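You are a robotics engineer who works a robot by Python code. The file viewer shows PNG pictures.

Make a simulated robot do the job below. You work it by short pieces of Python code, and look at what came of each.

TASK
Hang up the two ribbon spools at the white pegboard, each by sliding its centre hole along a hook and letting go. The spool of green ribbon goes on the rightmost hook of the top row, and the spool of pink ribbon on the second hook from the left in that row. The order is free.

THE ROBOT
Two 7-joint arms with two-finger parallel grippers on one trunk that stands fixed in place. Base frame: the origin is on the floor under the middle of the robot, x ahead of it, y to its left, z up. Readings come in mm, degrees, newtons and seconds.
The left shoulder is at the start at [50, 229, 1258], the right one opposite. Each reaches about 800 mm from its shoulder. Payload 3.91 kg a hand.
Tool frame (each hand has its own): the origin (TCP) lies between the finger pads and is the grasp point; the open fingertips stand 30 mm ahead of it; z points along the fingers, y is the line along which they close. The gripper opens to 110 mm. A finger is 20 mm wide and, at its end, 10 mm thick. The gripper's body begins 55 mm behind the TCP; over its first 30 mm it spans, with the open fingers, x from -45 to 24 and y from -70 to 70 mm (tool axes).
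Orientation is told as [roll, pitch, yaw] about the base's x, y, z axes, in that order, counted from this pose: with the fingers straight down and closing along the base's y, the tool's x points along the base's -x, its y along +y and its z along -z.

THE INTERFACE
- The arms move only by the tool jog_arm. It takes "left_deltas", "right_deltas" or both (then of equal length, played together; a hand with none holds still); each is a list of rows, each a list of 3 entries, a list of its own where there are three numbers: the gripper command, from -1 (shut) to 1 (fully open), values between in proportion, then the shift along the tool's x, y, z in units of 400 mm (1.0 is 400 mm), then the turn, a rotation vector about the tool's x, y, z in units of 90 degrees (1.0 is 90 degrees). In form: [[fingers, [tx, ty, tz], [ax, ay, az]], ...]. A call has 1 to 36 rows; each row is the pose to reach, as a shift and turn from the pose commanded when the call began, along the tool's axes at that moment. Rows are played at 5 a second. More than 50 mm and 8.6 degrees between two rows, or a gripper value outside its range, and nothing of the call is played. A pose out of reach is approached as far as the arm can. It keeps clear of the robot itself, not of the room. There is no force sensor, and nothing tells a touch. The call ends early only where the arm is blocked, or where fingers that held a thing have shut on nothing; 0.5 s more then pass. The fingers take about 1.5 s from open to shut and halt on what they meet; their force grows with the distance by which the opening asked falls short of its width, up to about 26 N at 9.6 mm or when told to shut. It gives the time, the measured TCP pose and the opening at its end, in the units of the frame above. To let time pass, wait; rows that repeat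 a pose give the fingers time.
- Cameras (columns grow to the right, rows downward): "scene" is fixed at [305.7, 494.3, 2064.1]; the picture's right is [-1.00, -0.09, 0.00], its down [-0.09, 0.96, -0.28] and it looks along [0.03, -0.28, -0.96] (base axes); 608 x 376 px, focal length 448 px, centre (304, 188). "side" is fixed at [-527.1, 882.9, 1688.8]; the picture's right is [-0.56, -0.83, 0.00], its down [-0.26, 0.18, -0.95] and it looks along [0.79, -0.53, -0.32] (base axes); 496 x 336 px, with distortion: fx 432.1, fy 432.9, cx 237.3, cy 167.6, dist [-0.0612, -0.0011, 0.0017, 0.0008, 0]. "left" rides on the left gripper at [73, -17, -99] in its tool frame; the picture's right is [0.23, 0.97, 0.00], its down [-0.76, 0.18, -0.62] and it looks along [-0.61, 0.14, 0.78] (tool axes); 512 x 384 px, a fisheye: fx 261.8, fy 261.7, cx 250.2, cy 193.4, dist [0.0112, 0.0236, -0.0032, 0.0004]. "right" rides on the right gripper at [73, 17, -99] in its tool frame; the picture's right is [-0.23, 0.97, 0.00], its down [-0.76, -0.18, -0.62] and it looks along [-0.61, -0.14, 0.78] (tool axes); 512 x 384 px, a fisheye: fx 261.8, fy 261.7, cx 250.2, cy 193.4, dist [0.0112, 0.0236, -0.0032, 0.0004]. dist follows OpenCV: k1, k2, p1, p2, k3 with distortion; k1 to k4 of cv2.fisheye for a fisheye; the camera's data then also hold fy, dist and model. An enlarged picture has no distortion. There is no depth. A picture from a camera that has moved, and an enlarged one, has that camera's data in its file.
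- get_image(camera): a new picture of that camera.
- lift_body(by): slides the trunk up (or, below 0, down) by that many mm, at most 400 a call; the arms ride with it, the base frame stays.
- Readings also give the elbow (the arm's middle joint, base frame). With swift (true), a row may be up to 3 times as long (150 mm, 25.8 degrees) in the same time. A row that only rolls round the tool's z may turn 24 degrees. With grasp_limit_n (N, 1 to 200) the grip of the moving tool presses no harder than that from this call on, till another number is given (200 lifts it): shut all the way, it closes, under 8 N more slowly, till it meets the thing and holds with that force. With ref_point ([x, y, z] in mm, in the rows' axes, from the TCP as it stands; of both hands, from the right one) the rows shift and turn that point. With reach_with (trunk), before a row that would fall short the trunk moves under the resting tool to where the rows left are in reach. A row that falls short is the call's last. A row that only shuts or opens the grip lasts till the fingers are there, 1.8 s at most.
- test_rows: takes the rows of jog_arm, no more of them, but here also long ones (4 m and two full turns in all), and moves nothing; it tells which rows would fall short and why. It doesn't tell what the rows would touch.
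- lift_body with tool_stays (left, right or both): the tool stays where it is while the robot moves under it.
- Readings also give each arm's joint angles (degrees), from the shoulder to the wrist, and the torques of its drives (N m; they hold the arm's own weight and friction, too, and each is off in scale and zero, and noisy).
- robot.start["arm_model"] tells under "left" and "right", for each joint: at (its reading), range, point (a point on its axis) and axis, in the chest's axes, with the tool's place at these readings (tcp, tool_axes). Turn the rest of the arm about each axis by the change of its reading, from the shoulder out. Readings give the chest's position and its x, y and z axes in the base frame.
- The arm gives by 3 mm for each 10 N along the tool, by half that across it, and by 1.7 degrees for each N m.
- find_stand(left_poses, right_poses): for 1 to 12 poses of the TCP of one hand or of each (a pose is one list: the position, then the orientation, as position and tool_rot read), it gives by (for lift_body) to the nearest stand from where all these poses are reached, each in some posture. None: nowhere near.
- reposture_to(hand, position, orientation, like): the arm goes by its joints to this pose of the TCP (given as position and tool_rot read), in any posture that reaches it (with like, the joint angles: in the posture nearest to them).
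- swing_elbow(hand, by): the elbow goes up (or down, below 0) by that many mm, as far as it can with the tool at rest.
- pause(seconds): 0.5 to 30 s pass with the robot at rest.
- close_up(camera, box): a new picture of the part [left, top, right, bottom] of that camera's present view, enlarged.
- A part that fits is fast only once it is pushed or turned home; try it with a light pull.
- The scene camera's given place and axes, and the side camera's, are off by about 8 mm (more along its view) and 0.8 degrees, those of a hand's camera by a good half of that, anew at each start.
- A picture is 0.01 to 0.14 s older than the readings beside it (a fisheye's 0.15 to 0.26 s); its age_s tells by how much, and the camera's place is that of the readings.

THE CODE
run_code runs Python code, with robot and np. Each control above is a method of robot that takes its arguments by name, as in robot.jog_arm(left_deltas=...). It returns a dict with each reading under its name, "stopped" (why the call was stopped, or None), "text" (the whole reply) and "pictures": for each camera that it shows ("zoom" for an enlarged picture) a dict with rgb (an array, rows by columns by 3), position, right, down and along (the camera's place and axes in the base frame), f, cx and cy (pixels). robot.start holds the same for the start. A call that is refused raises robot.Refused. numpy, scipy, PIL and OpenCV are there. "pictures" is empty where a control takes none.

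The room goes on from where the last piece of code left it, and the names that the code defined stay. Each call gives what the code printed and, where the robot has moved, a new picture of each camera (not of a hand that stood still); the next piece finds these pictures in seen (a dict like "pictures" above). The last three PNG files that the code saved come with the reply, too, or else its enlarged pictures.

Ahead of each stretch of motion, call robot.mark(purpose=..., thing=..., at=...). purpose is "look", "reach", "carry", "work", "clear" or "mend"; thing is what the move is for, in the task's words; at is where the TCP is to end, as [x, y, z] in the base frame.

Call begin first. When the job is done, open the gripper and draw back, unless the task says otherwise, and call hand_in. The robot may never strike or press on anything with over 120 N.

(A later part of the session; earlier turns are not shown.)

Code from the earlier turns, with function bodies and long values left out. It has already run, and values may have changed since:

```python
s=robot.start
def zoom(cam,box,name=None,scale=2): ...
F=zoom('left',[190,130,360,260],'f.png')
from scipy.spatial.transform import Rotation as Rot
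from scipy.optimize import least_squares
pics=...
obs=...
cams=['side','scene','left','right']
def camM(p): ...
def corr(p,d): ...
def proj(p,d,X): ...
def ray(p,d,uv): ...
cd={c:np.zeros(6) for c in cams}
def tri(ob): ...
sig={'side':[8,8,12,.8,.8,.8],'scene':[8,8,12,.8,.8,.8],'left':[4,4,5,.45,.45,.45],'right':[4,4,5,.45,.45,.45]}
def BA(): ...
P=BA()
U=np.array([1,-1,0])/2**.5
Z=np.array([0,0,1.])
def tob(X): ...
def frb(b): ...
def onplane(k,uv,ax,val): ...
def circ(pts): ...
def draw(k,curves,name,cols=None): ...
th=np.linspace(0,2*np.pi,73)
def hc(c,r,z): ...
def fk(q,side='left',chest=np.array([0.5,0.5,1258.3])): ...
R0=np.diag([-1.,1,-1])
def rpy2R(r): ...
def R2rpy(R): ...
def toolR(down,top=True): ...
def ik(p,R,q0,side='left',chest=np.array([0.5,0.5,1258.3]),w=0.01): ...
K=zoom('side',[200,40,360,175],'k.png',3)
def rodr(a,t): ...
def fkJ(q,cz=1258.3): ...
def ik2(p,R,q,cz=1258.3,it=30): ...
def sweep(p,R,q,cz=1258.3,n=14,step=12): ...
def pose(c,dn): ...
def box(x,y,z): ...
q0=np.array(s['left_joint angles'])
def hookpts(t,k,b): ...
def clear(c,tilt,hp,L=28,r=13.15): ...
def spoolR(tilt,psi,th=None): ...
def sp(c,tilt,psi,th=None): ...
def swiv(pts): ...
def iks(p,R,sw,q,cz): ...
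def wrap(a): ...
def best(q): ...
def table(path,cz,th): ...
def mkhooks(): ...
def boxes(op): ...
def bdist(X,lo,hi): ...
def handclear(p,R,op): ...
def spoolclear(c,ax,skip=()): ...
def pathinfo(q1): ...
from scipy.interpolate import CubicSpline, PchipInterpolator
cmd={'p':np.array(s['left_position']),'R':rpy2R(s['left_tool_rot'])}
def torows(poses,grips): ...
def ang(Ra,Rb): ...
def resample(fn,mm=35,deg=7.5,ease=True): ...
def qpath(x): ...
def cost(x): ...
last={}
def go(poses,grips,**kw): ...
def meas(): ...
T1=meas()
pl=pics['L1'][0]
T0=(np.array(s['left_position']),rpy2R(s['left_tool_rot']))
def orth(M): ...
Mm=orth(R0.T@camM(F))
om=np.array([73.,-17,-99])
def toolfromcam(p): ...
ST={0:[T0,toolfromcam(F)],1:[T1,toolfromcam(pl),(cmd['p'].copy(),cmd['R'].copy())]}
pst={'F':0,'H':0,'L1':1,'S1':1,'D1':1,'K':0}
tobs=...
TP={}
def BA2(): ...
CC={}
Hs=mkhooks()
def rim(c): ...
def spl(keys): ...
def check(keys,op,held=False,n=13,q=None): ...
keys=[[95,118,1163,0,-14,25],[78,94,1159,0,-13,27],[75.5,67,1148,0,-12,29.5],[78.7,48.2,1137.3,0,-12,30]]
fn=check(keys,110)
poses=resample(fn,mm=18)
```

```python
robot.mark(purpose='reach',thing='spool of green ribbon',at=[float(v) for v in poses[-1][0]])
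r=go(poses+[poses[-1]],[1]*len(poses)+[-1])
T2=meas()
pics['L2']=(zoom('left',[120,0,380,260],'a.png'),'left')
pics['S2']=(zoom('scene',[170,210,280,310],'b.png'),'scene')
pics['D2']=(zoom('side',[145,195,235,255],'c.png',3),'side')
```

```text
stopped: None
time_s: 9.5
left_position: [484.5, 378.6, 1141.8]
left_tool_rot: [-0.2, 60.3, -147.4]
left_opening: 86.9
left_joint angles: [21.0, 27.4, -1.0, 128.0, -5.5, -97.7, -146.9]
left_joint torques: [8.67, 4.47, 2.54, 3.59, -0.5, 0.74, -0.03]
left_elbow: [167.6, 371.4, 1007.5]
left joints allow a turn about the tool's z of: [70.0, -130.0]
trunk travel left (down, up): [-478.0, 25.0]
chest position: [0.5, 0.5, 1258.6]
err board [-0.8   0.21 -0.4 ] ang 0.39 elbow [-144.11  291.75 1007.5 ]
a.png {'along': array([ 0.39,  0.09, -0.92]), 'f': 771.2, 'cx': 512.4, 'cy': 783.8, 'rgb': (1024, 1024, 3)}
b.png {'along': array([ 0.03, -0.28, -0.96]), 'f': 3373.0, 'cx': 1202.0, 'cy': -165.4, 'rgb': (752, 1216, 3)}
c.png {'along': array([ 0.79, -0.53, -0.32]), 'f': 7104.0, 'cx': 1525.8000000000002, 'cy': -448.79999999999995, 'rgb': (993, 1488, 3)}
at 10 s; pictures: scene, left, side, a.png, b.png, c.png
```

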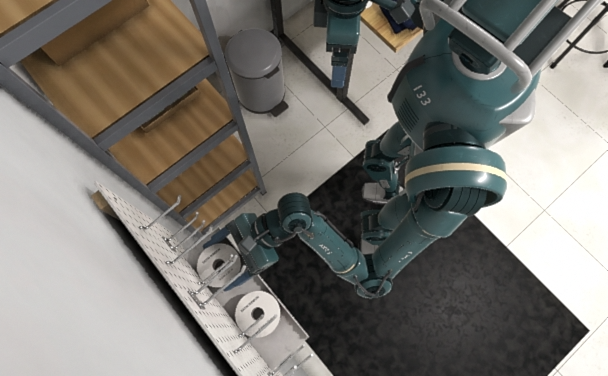

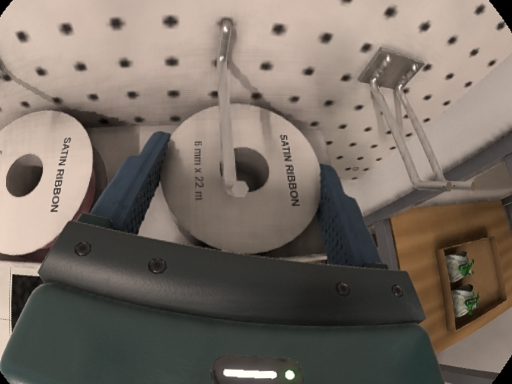

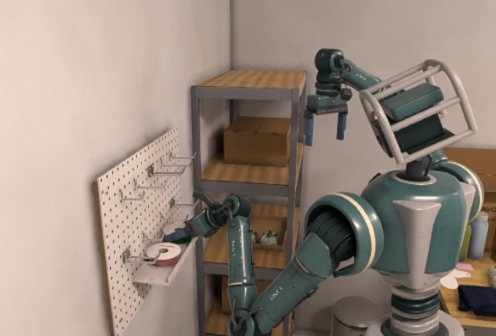

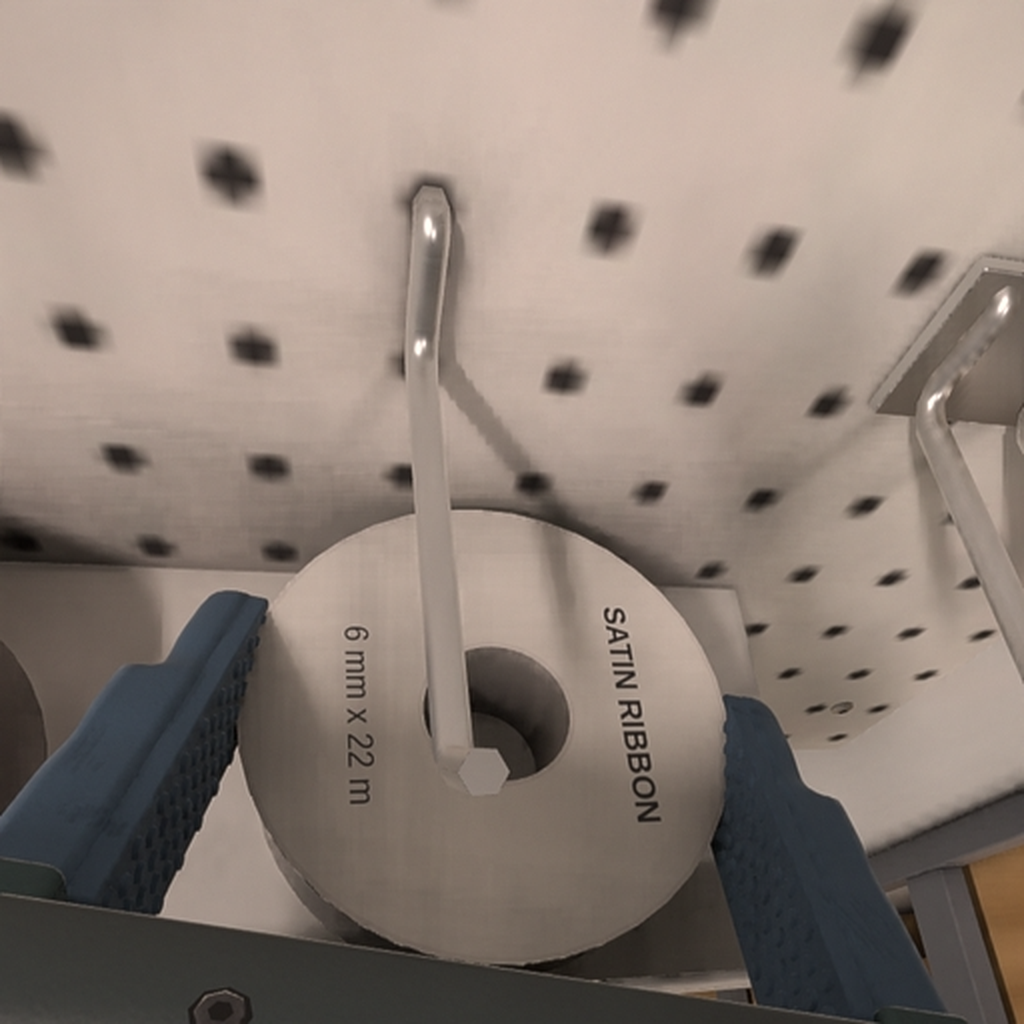

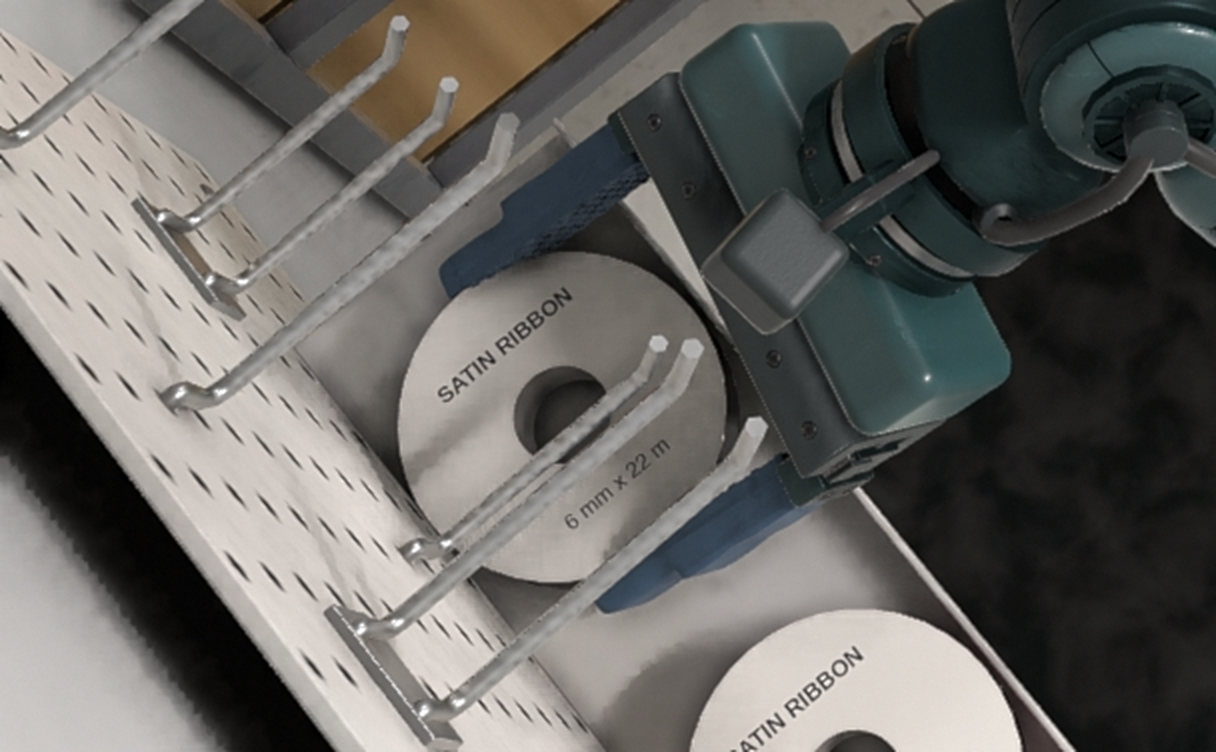

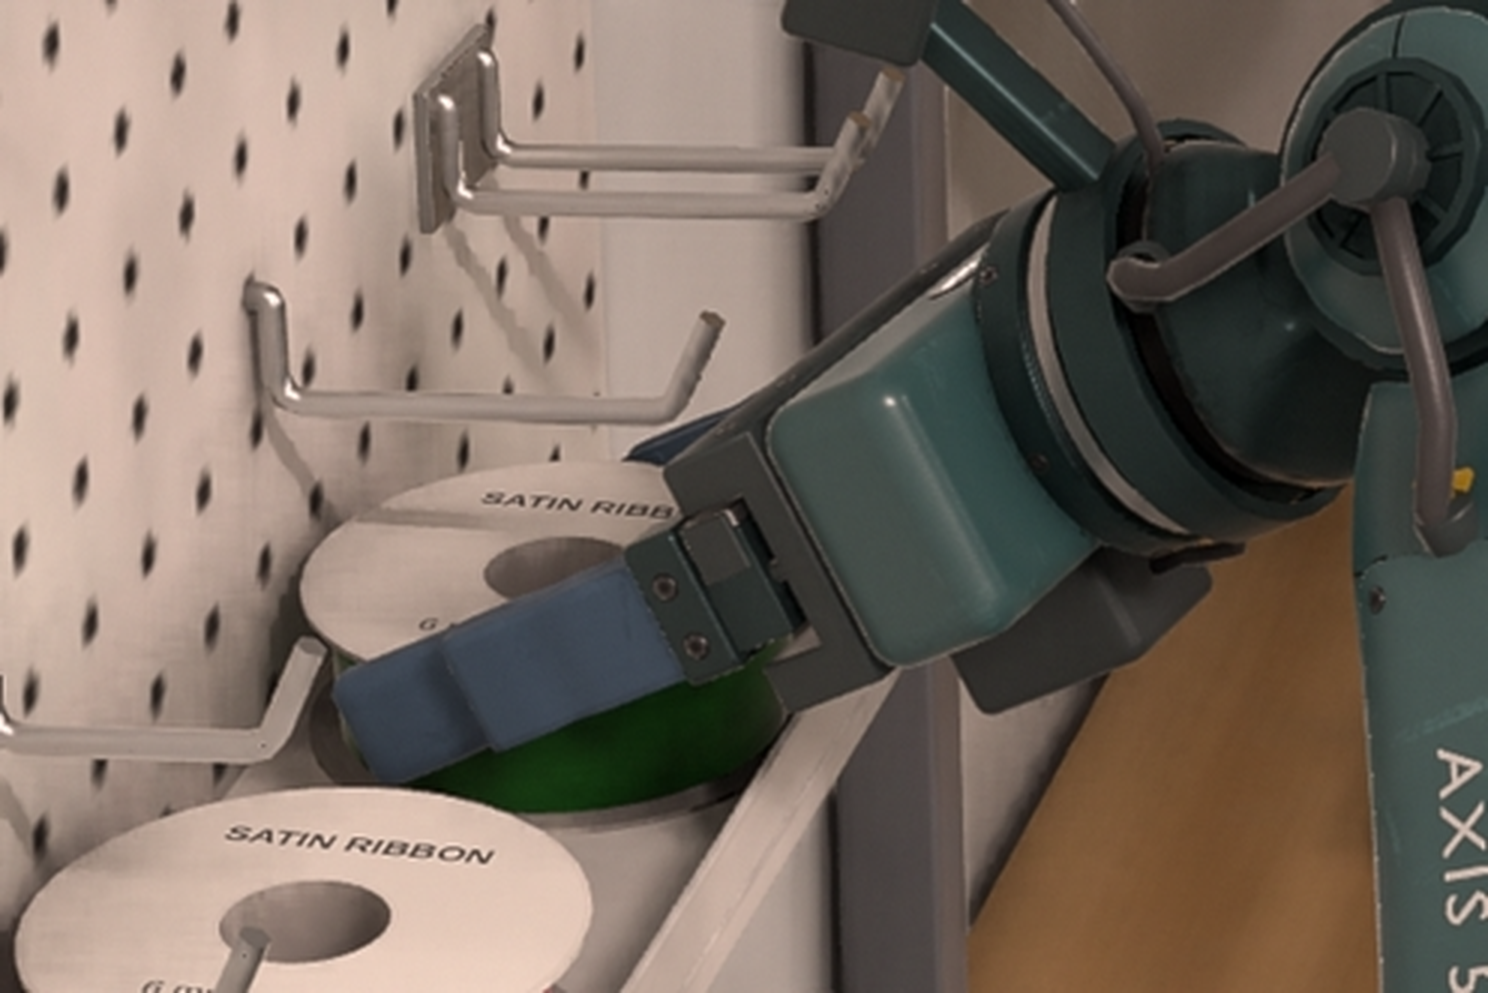

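```python
ST[2]=[T2,toolfromcam(pics['L2'][0]),(cmd['p'].copy(),cmd['R'].copy())]; pst.update(L2=2,S2=2,D2=2)
obs['Lgt']['L2']=(483,771); obs['Lgb']['L2']=(430,203); obs['shBR']['L2']=(735,589)
obs['g2']={'L2':(497,713),'S2':(564,416)}
tobs['sc3'][2]['S2']=(688,189); tobs['sc4'][2]['S2']=(654,121)
tobs['sc2']=([24,-24,-64],4,{'S1':(801,349),'S2':(773,358),'D1':(983,357)}); tobs['sc1']=([24,-44,-64],4,{'S1':(836,420),'S2':(809,429),'D1':(924,405)})
tobs['col']=([25,-25,-115],20,{'S1':(918,250),'S2':(875,261),'D1':(1198,271),'D2':(990,274)})
BA2()
for n in ['g','g2','p','H5t','H5k','H5j','H2t','Lgt','lipR']: print(n,tob(P[n]))
print('hole in tool',(P['g2']-TP[2][0])@TP[2][1])
Hs=mkhooks(); Hs['pink']=rim(tob(P['p']))
keys=[[78.7,48.2,1137.3,0,-12,30],[78.7,48.5,1153,0,-12,30],[79,56,1161,0,-12,30],[86,100,1163,2,-12,30],[106,134,1186,13,-10,30],[140,140,1290,38,-7,30],[163,122,1374,55,-4,30]]
fn=check(keys,87,True,n=41); poses=resample(fn,mm=30,deg=7)
```

```text
resid LRrt L1 [-0.73 -0.64]
  resid LRlt L1 [-1.09 -0.41]
{'side': array([ 8.22,  2.34,  8.16,  0.61, -0.23, -0.12]), 'scene': array([ 0.27, -3.82,  5.43,  0.54, -0.3 ,  0.79]), 'left': array([ 4.01, -2.42, -2.87,  0.34, -0.2 ,  0.14]), 'right': array([-4.17,  3.03,  5.46, -0.08,  0.1 , -0.13])}
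{'R+': array([ 9.27, 55.3 , 29.75]), 'R-': array([-10.01,  55.35,  29.98]), 'L+': array([  9.79, -55.07,  29.82]), 'L-': array([ -9.85, -55.15,  30.01]), 'sc3': array([ 23.1 ,  24.56, -63.98]), 'sc4': array([ 23.23,  45.16, -64.08]), 'sc2': array([ 23.06, -25.28, -64.29]), 'sc1': array([ 22.82, -45.88, -64.37]), 'col': array([  25.72,  -19.82, -106.02])}
station 0 [array([-0.47, -1.24, -0.97]), array([ 0.37, -2.09,  1.93])]
station 1 [array([-0.04,  0.01, -0.12]), array([1.27, 1.13, 1.25]), array([-0.23, -0.46, -1.64])]
station 2 [array([-0.55,  0.09, -0.36]), array([0.17, 1.87, 1.23]), array([-1.35,  0.3 , -0.77])]
g [  79.15   47.2  1136.45]
g2 [  77.2    46.82 1135.6 ]
p [ -49.82   47.52 1136.87]
H5t [ 164.06   79.86 1343.47]
H5k [ 163.54   71.09 1325.97]
H5j [ 163.5     3.99 1322.71]
H2t [ -87.75   81.16 1344.27]
Lgt [  62.92   80.54 1192.53]
lipR [ 147.34   94.77 1122.85]
hole in tool [ 2.95 -0.49 16.87]
[  78.7   48.2 1137.3    0.   -12.    30. ] [  21.   27.   -1.  128.   -6.  -98. -147.] [(10.4, 'f+', 'shelf'), (10.4, 'f-', 'shelf')] (-1.6, 'lip')
[  78.7   48.3 1146.4    0.   -12.    30. ] [  23.   27.   -1.  128.   -5. -100. -147.] [(14.4, 'body', 'Lgt'), (19.5, 'f+', 'shelf')] (-1.7, 'lip')
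[  78.7   48.7 1154.1    0.   -12.    30. ] [  25.   27.   -1.  128.   -5. -101. -148.] [(17.0, 'fb+', 'LRlt'), (18.5, 'body', 'Lgt')] (3.4, 'lip')
[  78.9   54.9 1160.7    0.   -12.    30. ] [  26.   27.   -2.  129.   -5. -103. -148.] [(16.2, 'fb+', 'LRlt'), (19.8, 'f+', 'LRlt')] (9.3, 'Lgt')
[  79.5   62.2 1161.6    0.1  -12.    30. ] [  26.   27.   -3.  131.   -6. -104. -148.] [(17.6, 'fb+', 'LRlt'), (19.1, 'f+', 'LRlt')] (8.8, 'Lgt')
[  80.4   70.6 1162.     0.3  -12.    30. ] [  25.   27.   -4.  132.   -7. -106. -148.] [(18.5, 'f+', 'LRlt'), (21.2, 'fb+', 'LRlt')] (8.7, 'Lgt')
[  81.8   79.7 1162.2    0.7  -12.    30. ] [  25.   26.   -5.  133.   -8. -107. -147.] [(18.7, 'f+', 'LRlt'), (21.4, 'f-', 'Lgt')] (8.6, 'Lgt')
[  83.4   88.7 1162.4    1.2  -12.    30. ] [  25.   26.   -6.  135.   -9. -108. -147.] [(19.9, 'f-', 'Lgt'), (20.6, 'f+', 'LRlt')] (8.5, 'Lgt')
[  85.2   96.8 1162.7    1.7  -12.    30. ] [  25.   26.   -8.  136.  -11. -108. -146.] [(18.7, 'f-', 'Lgt'), (21.7, 'f+', 'lip')] (8.2, 'Lgt')
[  87.2  103.8 1163.6    2.5  -12.    30. ] [  24.   25.   -9.  137.  -12. -109. -146.] [(17.8, 'f-', 'Lgt'), (23.8, 'f-', 'lip')] (7.2, 'Lgt')
[  90.1  111.1 1166.     3.8  -11.7   30. ] [  25.   25.  -11.  138.  -15. -109. -145.] [(18.3, 'f-', 'Lgt'), (25.8, 'f-', 'lip')] (4.9, 'Lgt')
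[  93.6  118.3 1169.5    5.7  -11.4   30. ] [  25.   25.  -14.  139.  -18. -110. -144.] [(20.8, 'f-', 'Lgt'), (30.5, 'f-', 'lip')] (8.4, 'Lgt')
[  97.4  124.8 1173.9    7.8  -11.    30. ] [  25.   25.  -17.  139.  -21. -110. -144.] [(23.4, 'f-', 'Lgt'), (36.8, 'f-', 'lip')] (13.3, 'Lgt')
[ 101.2  130.  1178.7   10.   -10.5   30. ] [  26.   25.  -19.  139.  -24. -110. -143.] [(25.2, 'f-', 'Lgt'), (41.4, 'f+', 'LRlt')] (17.1, 'Lgt')
[ 104.6  133.3 1183.7   12.1  -10.1   30. ] [  26.   25.  -22.  139.  -27. -109. -143.] [(26.4, 'f-', 'Lgt'), (42.6, 'f+', 'LRlt')] (20.4, 'Lgt')
[ 107.5  134.5 1188.7   14.    -9.9   30. ] [  27.   25.  -23.  139.  -29. -109. -142.] [(27.0, 'f-', 'Lgt'), (42.9, 'f+', 'LRlt')] (22.1, 'Lgt')
[ 110.3  135.3 1194.2   15.8   -9.6   30. ] [  28.   25.  -25.  139.  -31. -108. -142.] [(28.6, 'f-', 'Lgt'), (43.6, 'f+', 'LRlt')] (20.0, 'LRlt')
[ 112.9  136.  1200.2   17.6   -9.4   30. ] [  28.   25.  -26.  139.  -32. -108. -142.] [(31.0, 'f-', 'Lgt'), (45.2, 'f+', 'LRlt')] (17.1, 'LRlt')
[ 115.5  136.7 1206.8   19.4   -9.2   30. ] [  29.   26.  -27.  138.  -34. -107. -142.] [(33.2, 'f-', 'Lgt'), (47.3, 'f+', 'LRlt')] (14.1, 'LRlt')
[ 118.   137.3 1213.8   21.2   -9.    30. ] [  30.   26.  -28.  138.  -35. -107. -142.] [(35.1, 'f-', 'Lgt'), (48.9, 'f+', 'LRlt')] (14.9, 'LRlt')
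[ 120.4  137.9 1221.2   23.    -8.8   30. ] [  31.   26.  -29.  138.  -37. -106. -142.] [(38.3, 'f-', 'Lgt'), (50.4, 'f+', 'LRlt')] (19.7, 'LRlt')
[ 122.8  138.3 1228.8   24.8   -8.6   30. ] [  32.   26.  -30.  137.  -38. -106. -142.] [(43.0, 'f-', 'Lgt'), (52.8, 'f+', 'LRrt')] (26.9, 'LRlt')
[ 125.1  138.7 1236.7   26.5   -8.4   30. ] [  33.   26.  -31.  137.  -39. -105. -143.] [(48.8, 'f-', 'Lgt'), (55.7, 'f+', 'LRrt')] (35.1, 'LRlt')
[ 127.4  139.1 1244.7   28.3   -8.2   30. ] [  34.   26.  -32.  136.  -41. -105. -143.] [(55.4, 'f-', 'Lgt'), (59.8, 'f+', 'LRrt')] (43.3, 'LRlt')
[ 129.6  139.4 1252.8   30.1   -8.    30. ] [  35.   26.  -33.  136.  -42. -104. -143.] [(62.5, 'f-', 'Lgt'), (64.8, 'f+', 'LRrt')] (51.2, 'LRlt')
[ 131.9  139.6 1260.9   31.8   -7.8   30. ] [  36.   26.  -33.  135.  -43. -104. -143.] [(64.7, 'f-', 'H4t'), (70.1, 'f-', 'Lgt')] (53.9, 'H4t')
[ 134.1  139.8 1269.    33.5   -7.6   30. ] [  37.   26.  -34.  135.  -44. -103. -143.] [(58.0, 'f-', 'H4t'), (76.6, 'f+', 'LRrt')] (47.2, 'H5t')
[ 136.2  139.9 1276.9   35.2   -7.4   30. ] [  38.   26.  -34.  134.  -45. -102. -143.] [(52.1, 'f-', 'H4t'), (73.4, 'f+', 'H5t')] (41.6, 'H5t')
[ 138.4  140.  1284.6   36.8   -7.2   30. ] [  39.   26.  -35.  134.  -45. -101. -143.] [(47.0, 'f-', 'H4t'), (69.6, 'f+', 'H5t')] (36.5, 'H5t')
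[ 140.6  140.  1292.1   38.5   -6.9   30. ] [  40.   26.  -36.  133.  -46. -101. -143.] [(43.1, 'f-', 'H4t'), (66.7, 'f+', 'H5t')] (31.2, 'H5t')
[ 142.8  139.7 1299.4   40.1   -6.7   30. ] [  41.   26.  -36.  132.  -47. -100. -143.] [(39.9, 'f-', 'H4t'), (63.9, 'f+', 'H5t')] (25.4, 'H5t')
[ 144.9  139.  1306.8   41.6   -6.4   30. ] [  42.   26.  -36.  132.  -48.  -99. -143.] [(36.5, 'f-', 'H4t'), (61.0, 'f+', 'H5t')] (19.1, 'H5t')
[ 147.   138.  1314.3   43.2   -6.2   30. ] [  43.   26.  -37.  131.  -48.  -98. -143.] [(33.0, 'f-', 'H4t'), (58.0, 'f+', 'H5t')] (13.9, 'H5t')
[ 149.1  136.7 1321.7   44.7   -5.9   30. ] [  44.   27.  -37.  130.  -49.  -97. -143.] [(30.0, 'f-', 'H4t'), (55.5, 'f+', 'H5t')] (8.7, 'H5t')
[ 151.2  135.1 1329.1   46.3   -5.7   30. ] [  45.   27.  -37.  129.  -50.  -96. -143.] [(27.5, 'f-', 'H4t'), (53.3, 'f+', 'H5t')] (3.2, 'H5t')
[ 153.2  133.3 1336.6   47.8   -5.4   30. ] [  46.   27.  -37.  128.  -50.  -95. -142.] [(24.7, 'f-', 'H4t'), (50.9, 'f+', 'H5t')] (4.6, 'H5t')
[ 155.2  131.3 1344.    49.3   -5.1   30. ] [  46.   27.  -38.  127.  -51.  -94. -142.] [(22.0, 'f-', 'H4t'), (47.4, 'fb-', 'H4t')] (9.0, 'H5t')
[ 157.2  129.2 1351.5   50.7   -4.9   30. ] [  47.   27.  -38.  126.  -51.  -93. -141.] [(21.4, 'f-', 'H4t'), (43.6, 'fb-', 'H4t')] (12.8, 'H5t')
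[ 159.2  126.9 1359.    52.2   -4.6   30. ] [  48.   28.  -38.  125.  -51.  -91. -141.] [(23.5, 'f-', 'H4t'), (40.8, 'fb-', 'H4t')] (16.2, 'H5t')
[ 161.1  124.5 1366.5   53.6   -4.3   30. ] [  49.   28.  -38.  124.  -52.  -90. -140.] [(27.7, 'f-', 'H4t'), (39.2, 'fb-', 'H4t')] (19.7, 'H5t')
[ 163.  122. 1374.   55.   -4.   30.] [  50.   28.  -38.  123.  -52.  -89. -140.] [(33.3, 'f-', 'H4t'), (38.9, 'fb-', 'H4t')] (24.4, 'H5t')
at 10 s; pictures: none, as the robot has not moved
```

```python
keys=[[78.7,48.2,1137.3,0,-12,30],[78.7,48.5,1153,0,-12,30],[79,56,1161,0,-12,30],[87,108,1163,1.5,-12,30],[106,142,1186,13,-11,30],[138,150,1275,35,-8,30],[158,146,1347,50,-5,30],[164.5,119,1370,55,-4,30]]
fn,f=spl(keys)
def minclear(keys,op,t0=0,t1=1):
    fn,f=spl(keys); a=[];b=[]
    for t in np.linspace(t0,t1,70):
        k=f(t); a.append(handclear(*fn(t),op)[0]); b.append(spoolclear(frb(k[:3]),rodr(U,np.radians(k[3]))@Z)+(k.round().tolist(),))
    return min(a),min(b)
mc=minclear(keys,87,.07); print(mc)
lift=[sp([78.7,48.3,1146],0,-12,30),sp([78.7,49,1158],0,-12,30)]
fn2,_=spl([[78.7,49,1158,0,-12,30],[79.3,60,1161.3,0,-12,30]]+keys[3:])
poses=lift+resample(fn2,mm=26,deg=7); tr=robot.test_rows(left_deltas=torows(poses,-1))['text']; print(len(poses),tr)
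if tr.startswith('every') and mc[1][0]>7:
    robot.mark(purpose='carry',thing='spool of green ribbon',at=[float(v) for v in poses[-1][0]])
    r=go(poses,-1); T3=meas()
    pics['L3']=(zoom('left',[120,40,380,280],'a.png'),'left')
    pics['S3']=(zoom('scene',[130,150,250,240],'b.png'),'scene')
    pics['D3']=(zoom('side',[160,125,240,180],'c.png',3),'side')
```

```text
((16.1, 'fb+', 'LRlt'), (8.1, 'Lgt', [89.0, 114.0, 1164.0, 2.0, -12.0, 30.0]))
15 every row is in reach
stopped: None
time_s: 12.9
left_position: [499.0, 269.1, 1359.4]
left_tool_rot: [-172.7, 64.7, 49.4]
left_opening: 86.9
left_joint angles: [50.1, 28.9, -38.6, 122.3, -52.0, -88.8, -138.0]
left_joint torques: [11.6, 1.72, 3.97, 2.43, -0.62, 0.64, -0.08]
left_elbow: [273.5, 366.4, 1088.1]
left joints allow a turn about the tool's z of: [70.0, -270.0]
trunk travel left (down, up): [-478.0, 25.0]
chest position: [0.5, 0.5, 1257.8]
err board [-0.93 -1.55 -1.57] ang 0.26 elbow [ -65.69  220.41 1088.1 ]
a.png {'along': array([ 0.8 ,  0.56, -0.23]), 'f': 837.0, 'cx': 512.6, 'cy': 657.6, 'rgb': (1024, 1024, 3)}
b.png {'along': array([ 0.03, -0.28, -0.96]), 'f': 3747.8, 'cx': 1560.6, 'cy': 317.6, 'rgb': (752, 1216, 3)}
c.png {'along': array([ 0.79, -0.53, -0.32]), 'f': 7782.299999999999, 'cx': 1418.4, 'cy': 768.3000000000001, 'rgb': (993, 1488, 3)}
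at 13 s; pictures: scene, left, side, a.png, b.png, c.png
```

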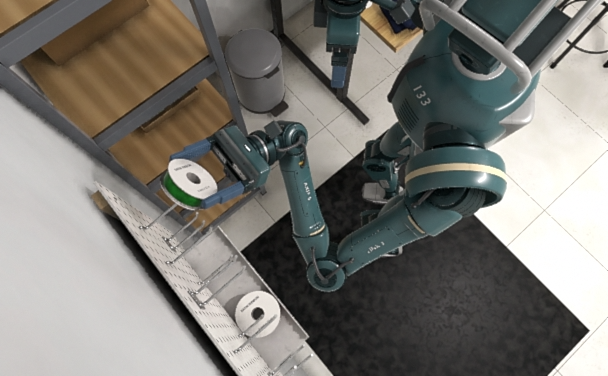

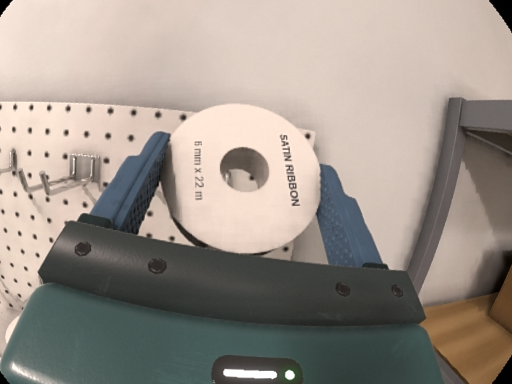

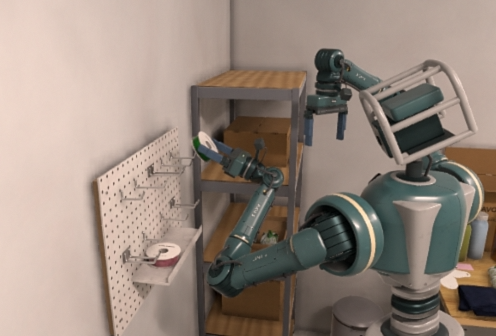

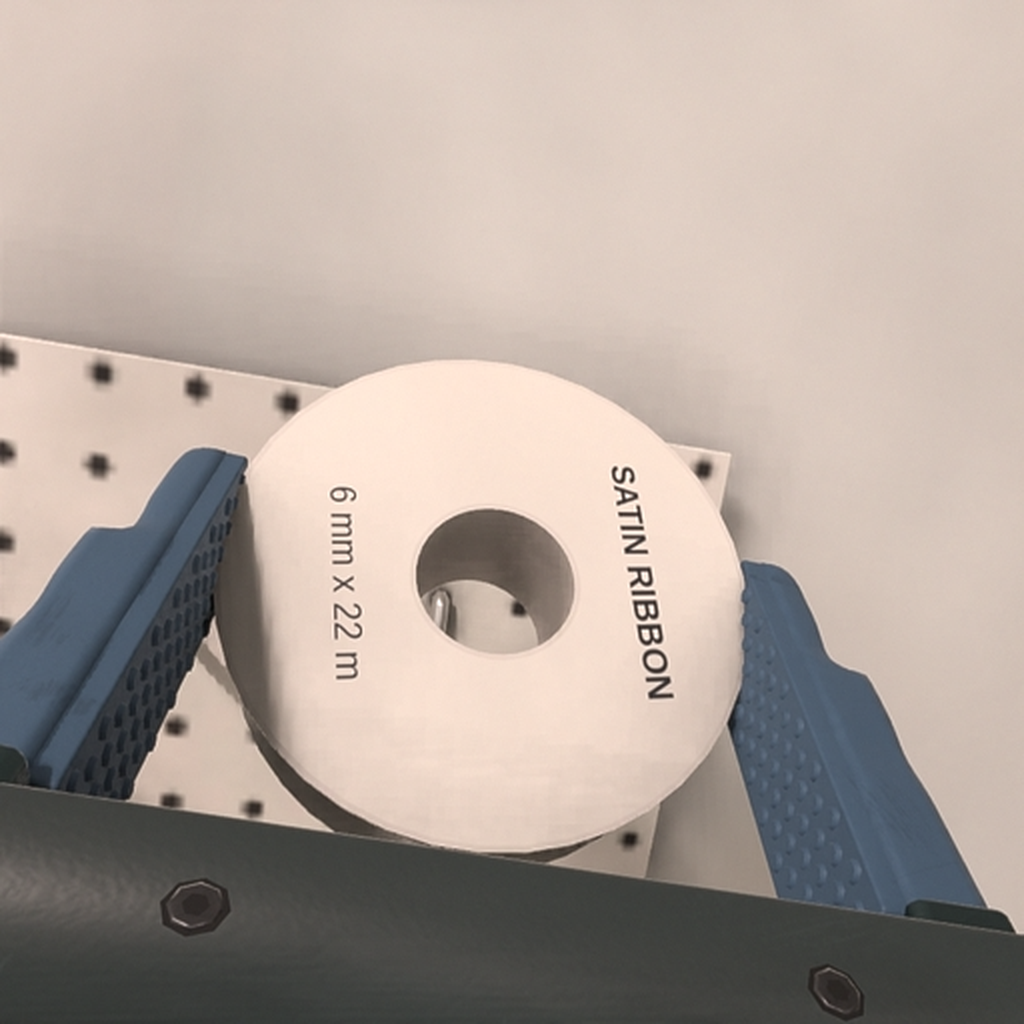

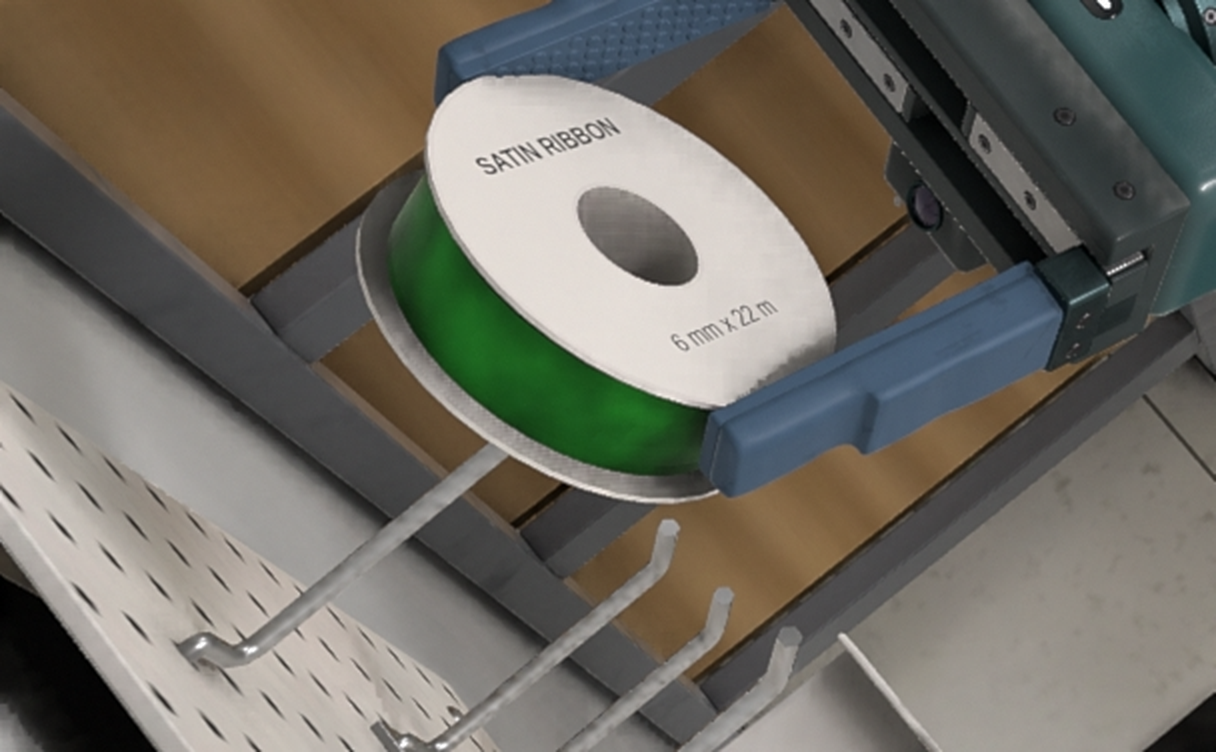

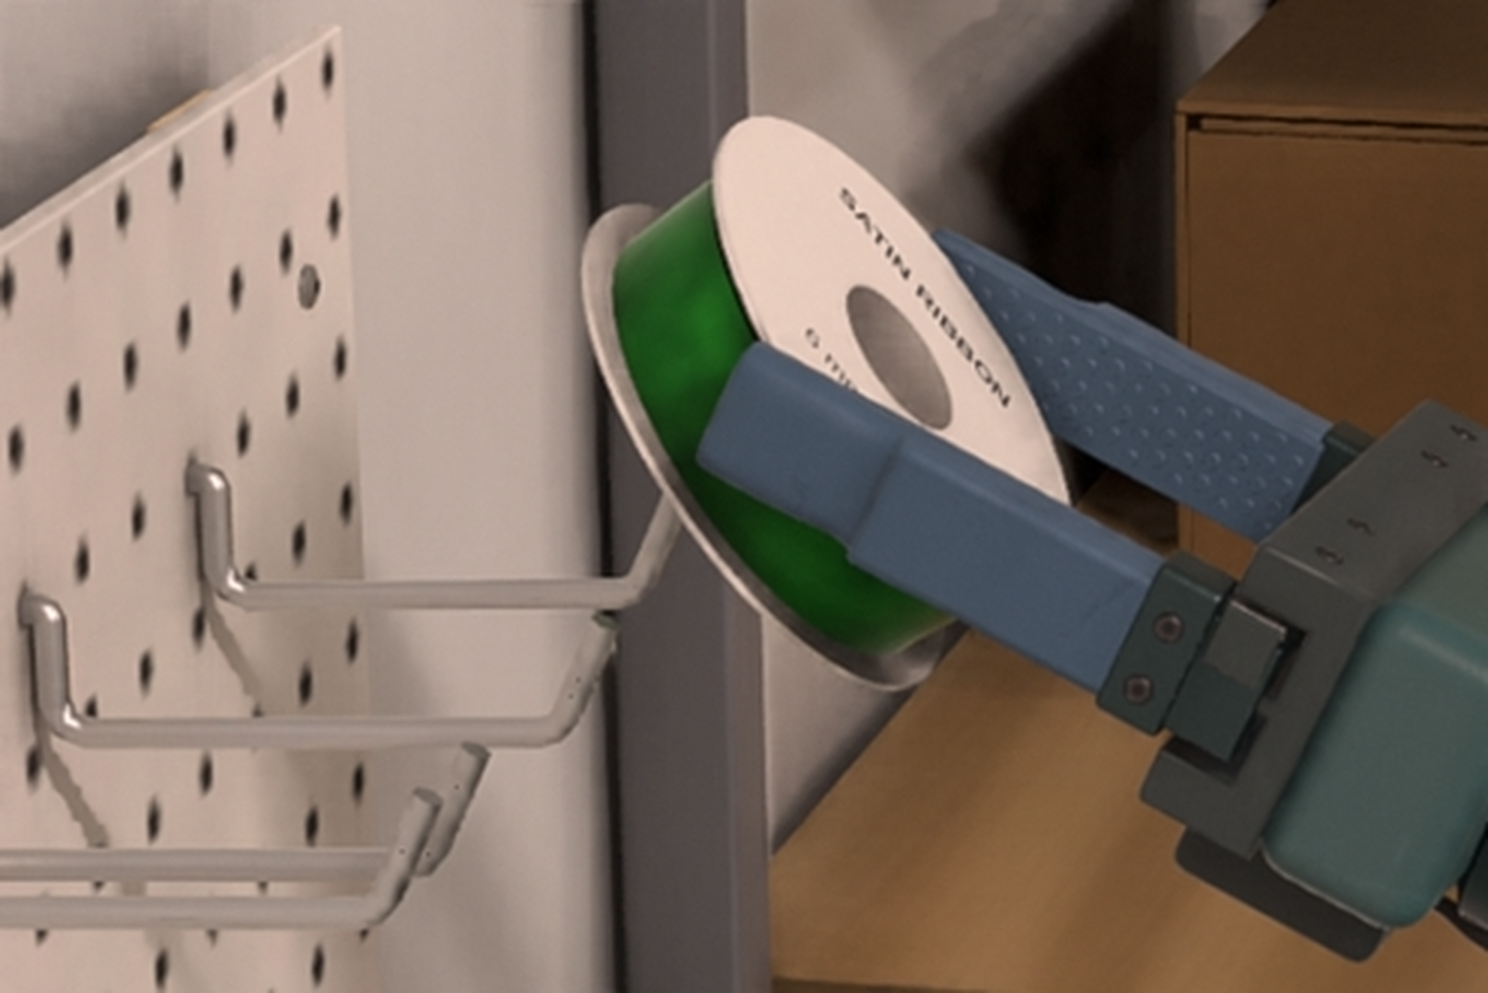

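```python
X,e=tri({'S3':(638,236),'D3':(899,357)}); print('hole',tob(X),e,'tip',tob(P['H5t']), 'base now',tob(tri({'S3':(190,653),'D3':(193,474)})[0]),tob(P['H5b']))
def spoolcurves(c,tilt):
    a=np.radians(tilt); ax=np.array([0,np.sin(a),np.cos(a)]); e1=np.array([1,0,0]); e2=np.cross(ax,e1)
    return [c-d*ax+r*(np.outer(np.cos(th),e1)+np.outer(np.sin(th),e2)) for d in (0,28) for r in (44.9,13.1)]
cv_=spoolcurves(tob(X),55)+[np.array([tob(P[k]) for k in ('H5t','H5k','H5j')])]
draw('S3',cv_,'b.png'); draw('D3',cv_,'c.png')
off=tob(X)-np.array([164.5,119,1370]); print('actual - cmd',off)
hp5=hookpts(*[tob(P[k])[1:] for k in ('H5t','H5k','H5j')])
def thread(hp,sched):
    out=[]
    for n,tau in sched:
        z0=hp[24,1]+max(0,n-hp[24,0]-1)*.9; zs=np.arange(z0-8,z0+12,.1); cl=[clear(np.array([n,z]),tau,hp) for z in zs]; i=np.argmax(cl); out.append((n,zs[i],tau,cl[i]))
    return np.array(out)
print(thread(hp5,[(104,38),(98,39),(92,40),(86,39),(82,36),(78,31),(74,26),(69,20),(62,15),(50,13)]))
```

```text
hole [ 164.3   116.43 1367.6 ] [0.1, 0.1] tip [ 164.06   79.86 1343.47] base now [ 162.59   -1.23 1342.36] [ 163.11   -0.99 1342.93]
actual - cmd [-0.2  -2.57 -2.4 ]
[[ 104.   1362.     38.     10.72]
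 [  98.   1355.7    39.      8.77]
 [  92.   1348.9    40.      7.04]
 [  86.   1343.2    39.      6.68]
 [  82.   1339.5    36.      6.23]
 [  78.   1336.1    31.      5.63]
 [  74.   1333.1    26.      5.63]
 [  69.   1330.17   20.      6.11]
 [  62.   1328.47   15.      7.47]
 [  50.   1327.47   13.      8.02]]
at 13 s; pictures: b.png, c.png
```

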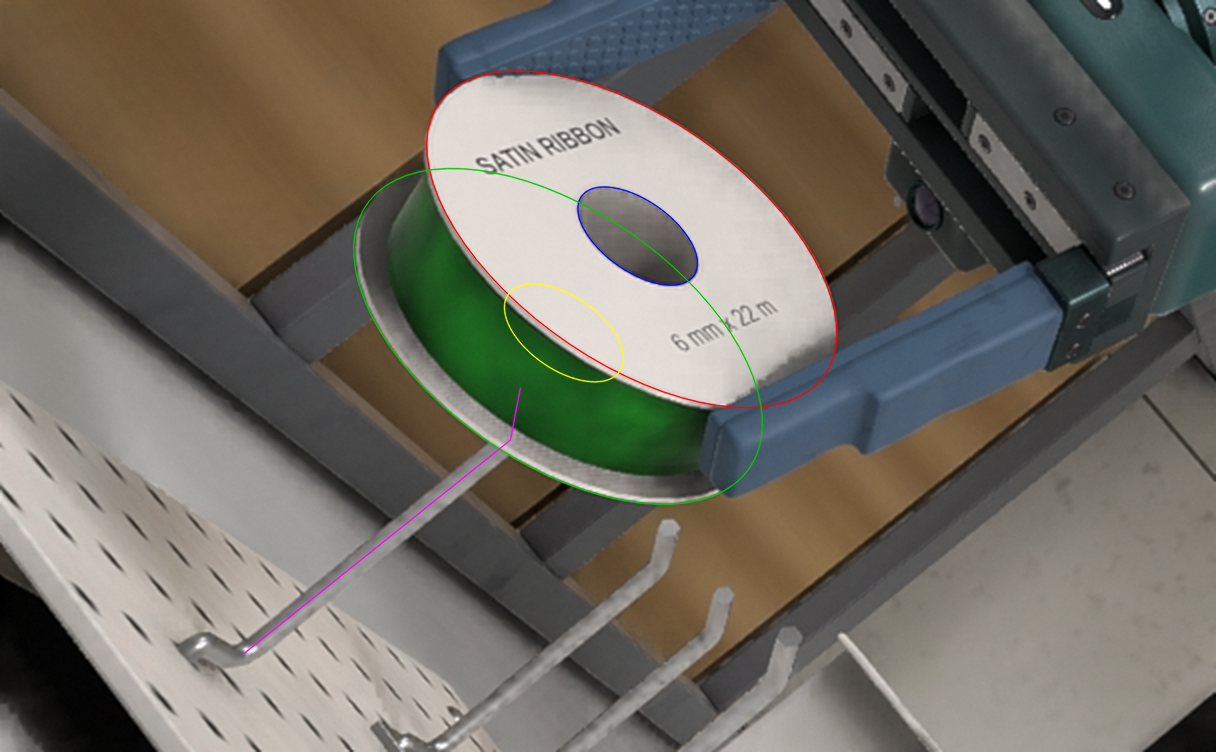

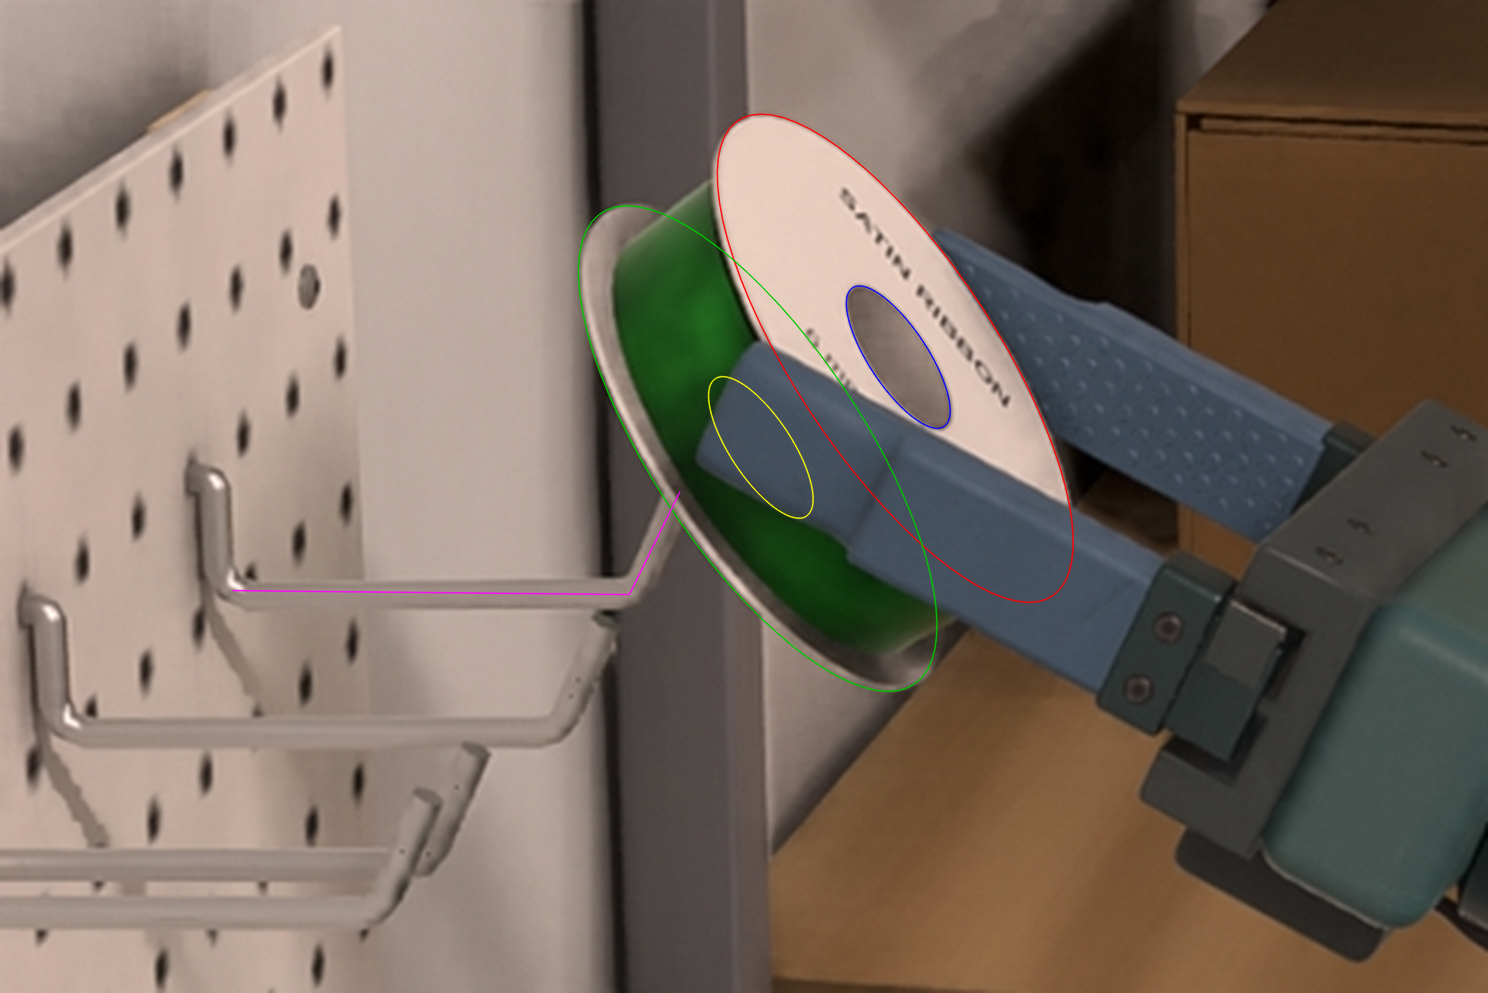

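```python
path=[(110,1364.3,35),(101,1356.5,35),(92,1346.7,35),(86,1342,35),(81,1338.5,33),(77,1335.5,29),(73,1332.5,24),(68,1330,19),(60,1328,15),(51,1325,13),(47,1320,13)]
us=np.interp([a[0] for a in path],[47,72,100],[163.5,163.6,164.0])
o=np.array([0,-2.4,-2.1])
ks=[(np.array([u,n,z]),90-tau,-4,30) for u,(n,z,tau) in zip(us,path)]
for k in ks: print(k,handclear(*sp(*k),87),spoolclear(frb(k[0]),rodr(U,np.radians(k[1]))@Z))
print('open',handclear(*sp(*ks[-1]),104))
poses=[sp(k[0]-o,*k[1:]) for k in ks]
tr=robot.test_rows(left_deltas=torows(poses,-1))['text']; print(tr)
if tr.startswith('every') and min(handclear(*sp(*k),87)[0][0] for k in ks)>8:
    robot.mark(purpose='carry',thing='spool of green ribbon',at=[float(v) for v in poses[-1][0]])
    r=go(poses,-1); T4=meas()
    pics['L4']=(zoom('left',[120,40,380,280],'a.png'),'left')
    pics['S4']=(zoom('scene',[115,170,235,260],'b.png'),'scene')
    pics['D4']=(zoom('side',[150,135,240,215],'c.png',3),'side')
```

```text
(array([ 164. ,  110. , 1364.3]), 55, -4, 30) [(24.1, 'f-', 'H4t'), (26.9, 'fb-', 'H4t')] (13.1, 'H5t')
(array([ 164. ,  101. , 1356.5]), 55, -4, 30) [(19.7, 'f-', 'H4t'), (20.3, 'fb-', 'H4t')] (9.0, 'H5t')
(array([ 163.89,   92.  , 1346.7 ]), 55, -4, 30) [(17.6, 'fb-', 'H4t'), (19.1, 'f-', 'H4t')] (5.8, 'H5t')
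(array([ 163.8,   86. , 1342. ]), 55, -4, 30) [(15.7, 'fb-', 'H4t'), (18.8, 'f-', 'H4t')] (6.0, 'H5t')
(array([ 163.73,   81.  , 1338.5 ]), 57, -4, 30) [(14.3, 'fb-', 'H4t'), (18.6, 'f-', 'H4t')] (5.7, 'H5t')
(array([ 163.67,   77.  , 1335.5 ]), 61, -4, 30) [(13.7, 'fb-', 'H4t'), (18.5, 'f-', 'H4t')] (5.3, 'H5t')
(array([ 163.61,   73.  , 1332.5 ]), 66, -4, 30) [(13.6, 'fb-', 'H4t'), (18.6, 'f-', 'H4t')] (5.6, 'H5t')
(array([ 163.58,   68.  , 1330.  ]), 71, -4, 30) [(13.6, 'fb-', 'H4t'), (18.7, 'f-', 'H4t')] (6.2, 'H5t')
(array([ 163.55,   60.  , 1328.  ]), 75, -4, 30) [(13.7, 'fb-', 'H4t'), (18.7, 'f-', 'H4t')] (6.8, 'H5t')
(array([ 163.52,   51.  , 1325.  ]), 77, -4, 30) [(14.0, 'fb-', 'H4t'), (18.6, 'side', 'LRlt')] (5.3, 'H5t')
(array([ 163.5,   47. , 1320. ]), 77, -4, 30) [(12.2, 'side', 'LRlt'), (12.5, 'side', 'LRrt')] (0.7, 'H5t')
open [(7.9, 'fb-', 'H4t'), (10.8, 'f-', 'H4t')]
every row is in reach
stopped: None
time_s: 15.6
left_position: [548.8, 321.0, 1308.9]
left_tool_rot: [-174.3, 42.6, 48.0]
left_opening: 86.9
left_joint angles: [43.0, 40.9, -42.6, 103.3, -76.2, -72.3, -103.0]
left_joint torques: [11.6, 3.23, 5.26, 3.22, -0.68, 0.08, 0.02]
left_elbow: [227.1, 423.5, 1089.2]
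left joints allow a turn about the tool's z of: [70.0, -270.0]
trunk travel left (down, up): [-478.0, 25.0]
chest position: [0.5, 0.5, 1257.8]
err board [-1.41  0.41 -0.22] ang 0.41 elbow [-138.88  212.84 1089.2 ]
a.png {'along': array([0.81, 0.57, 0.15]), 'f': 837.0, 'cx': 512.6, 'cy': 657.6, 'rgb': (1024, 1024, 3)}
b.png {'along': array([ 0.03, -0.28, -0.96]), 'f': 3747.8, 'cx': 1685.8, 'cy': 150.4, 'rgb': (752, 1216, 3)}
c.png {'along': array([ 0.79, -0.53, -0.32]), 'f': 5352.9, 'cx': 1270.1999999999998, 'cy': 404.40000000000003, 'rgb': (993, 1488, 3)}
at 16 s; pictures: scene, left, side, a.png, b.png, c.png
```

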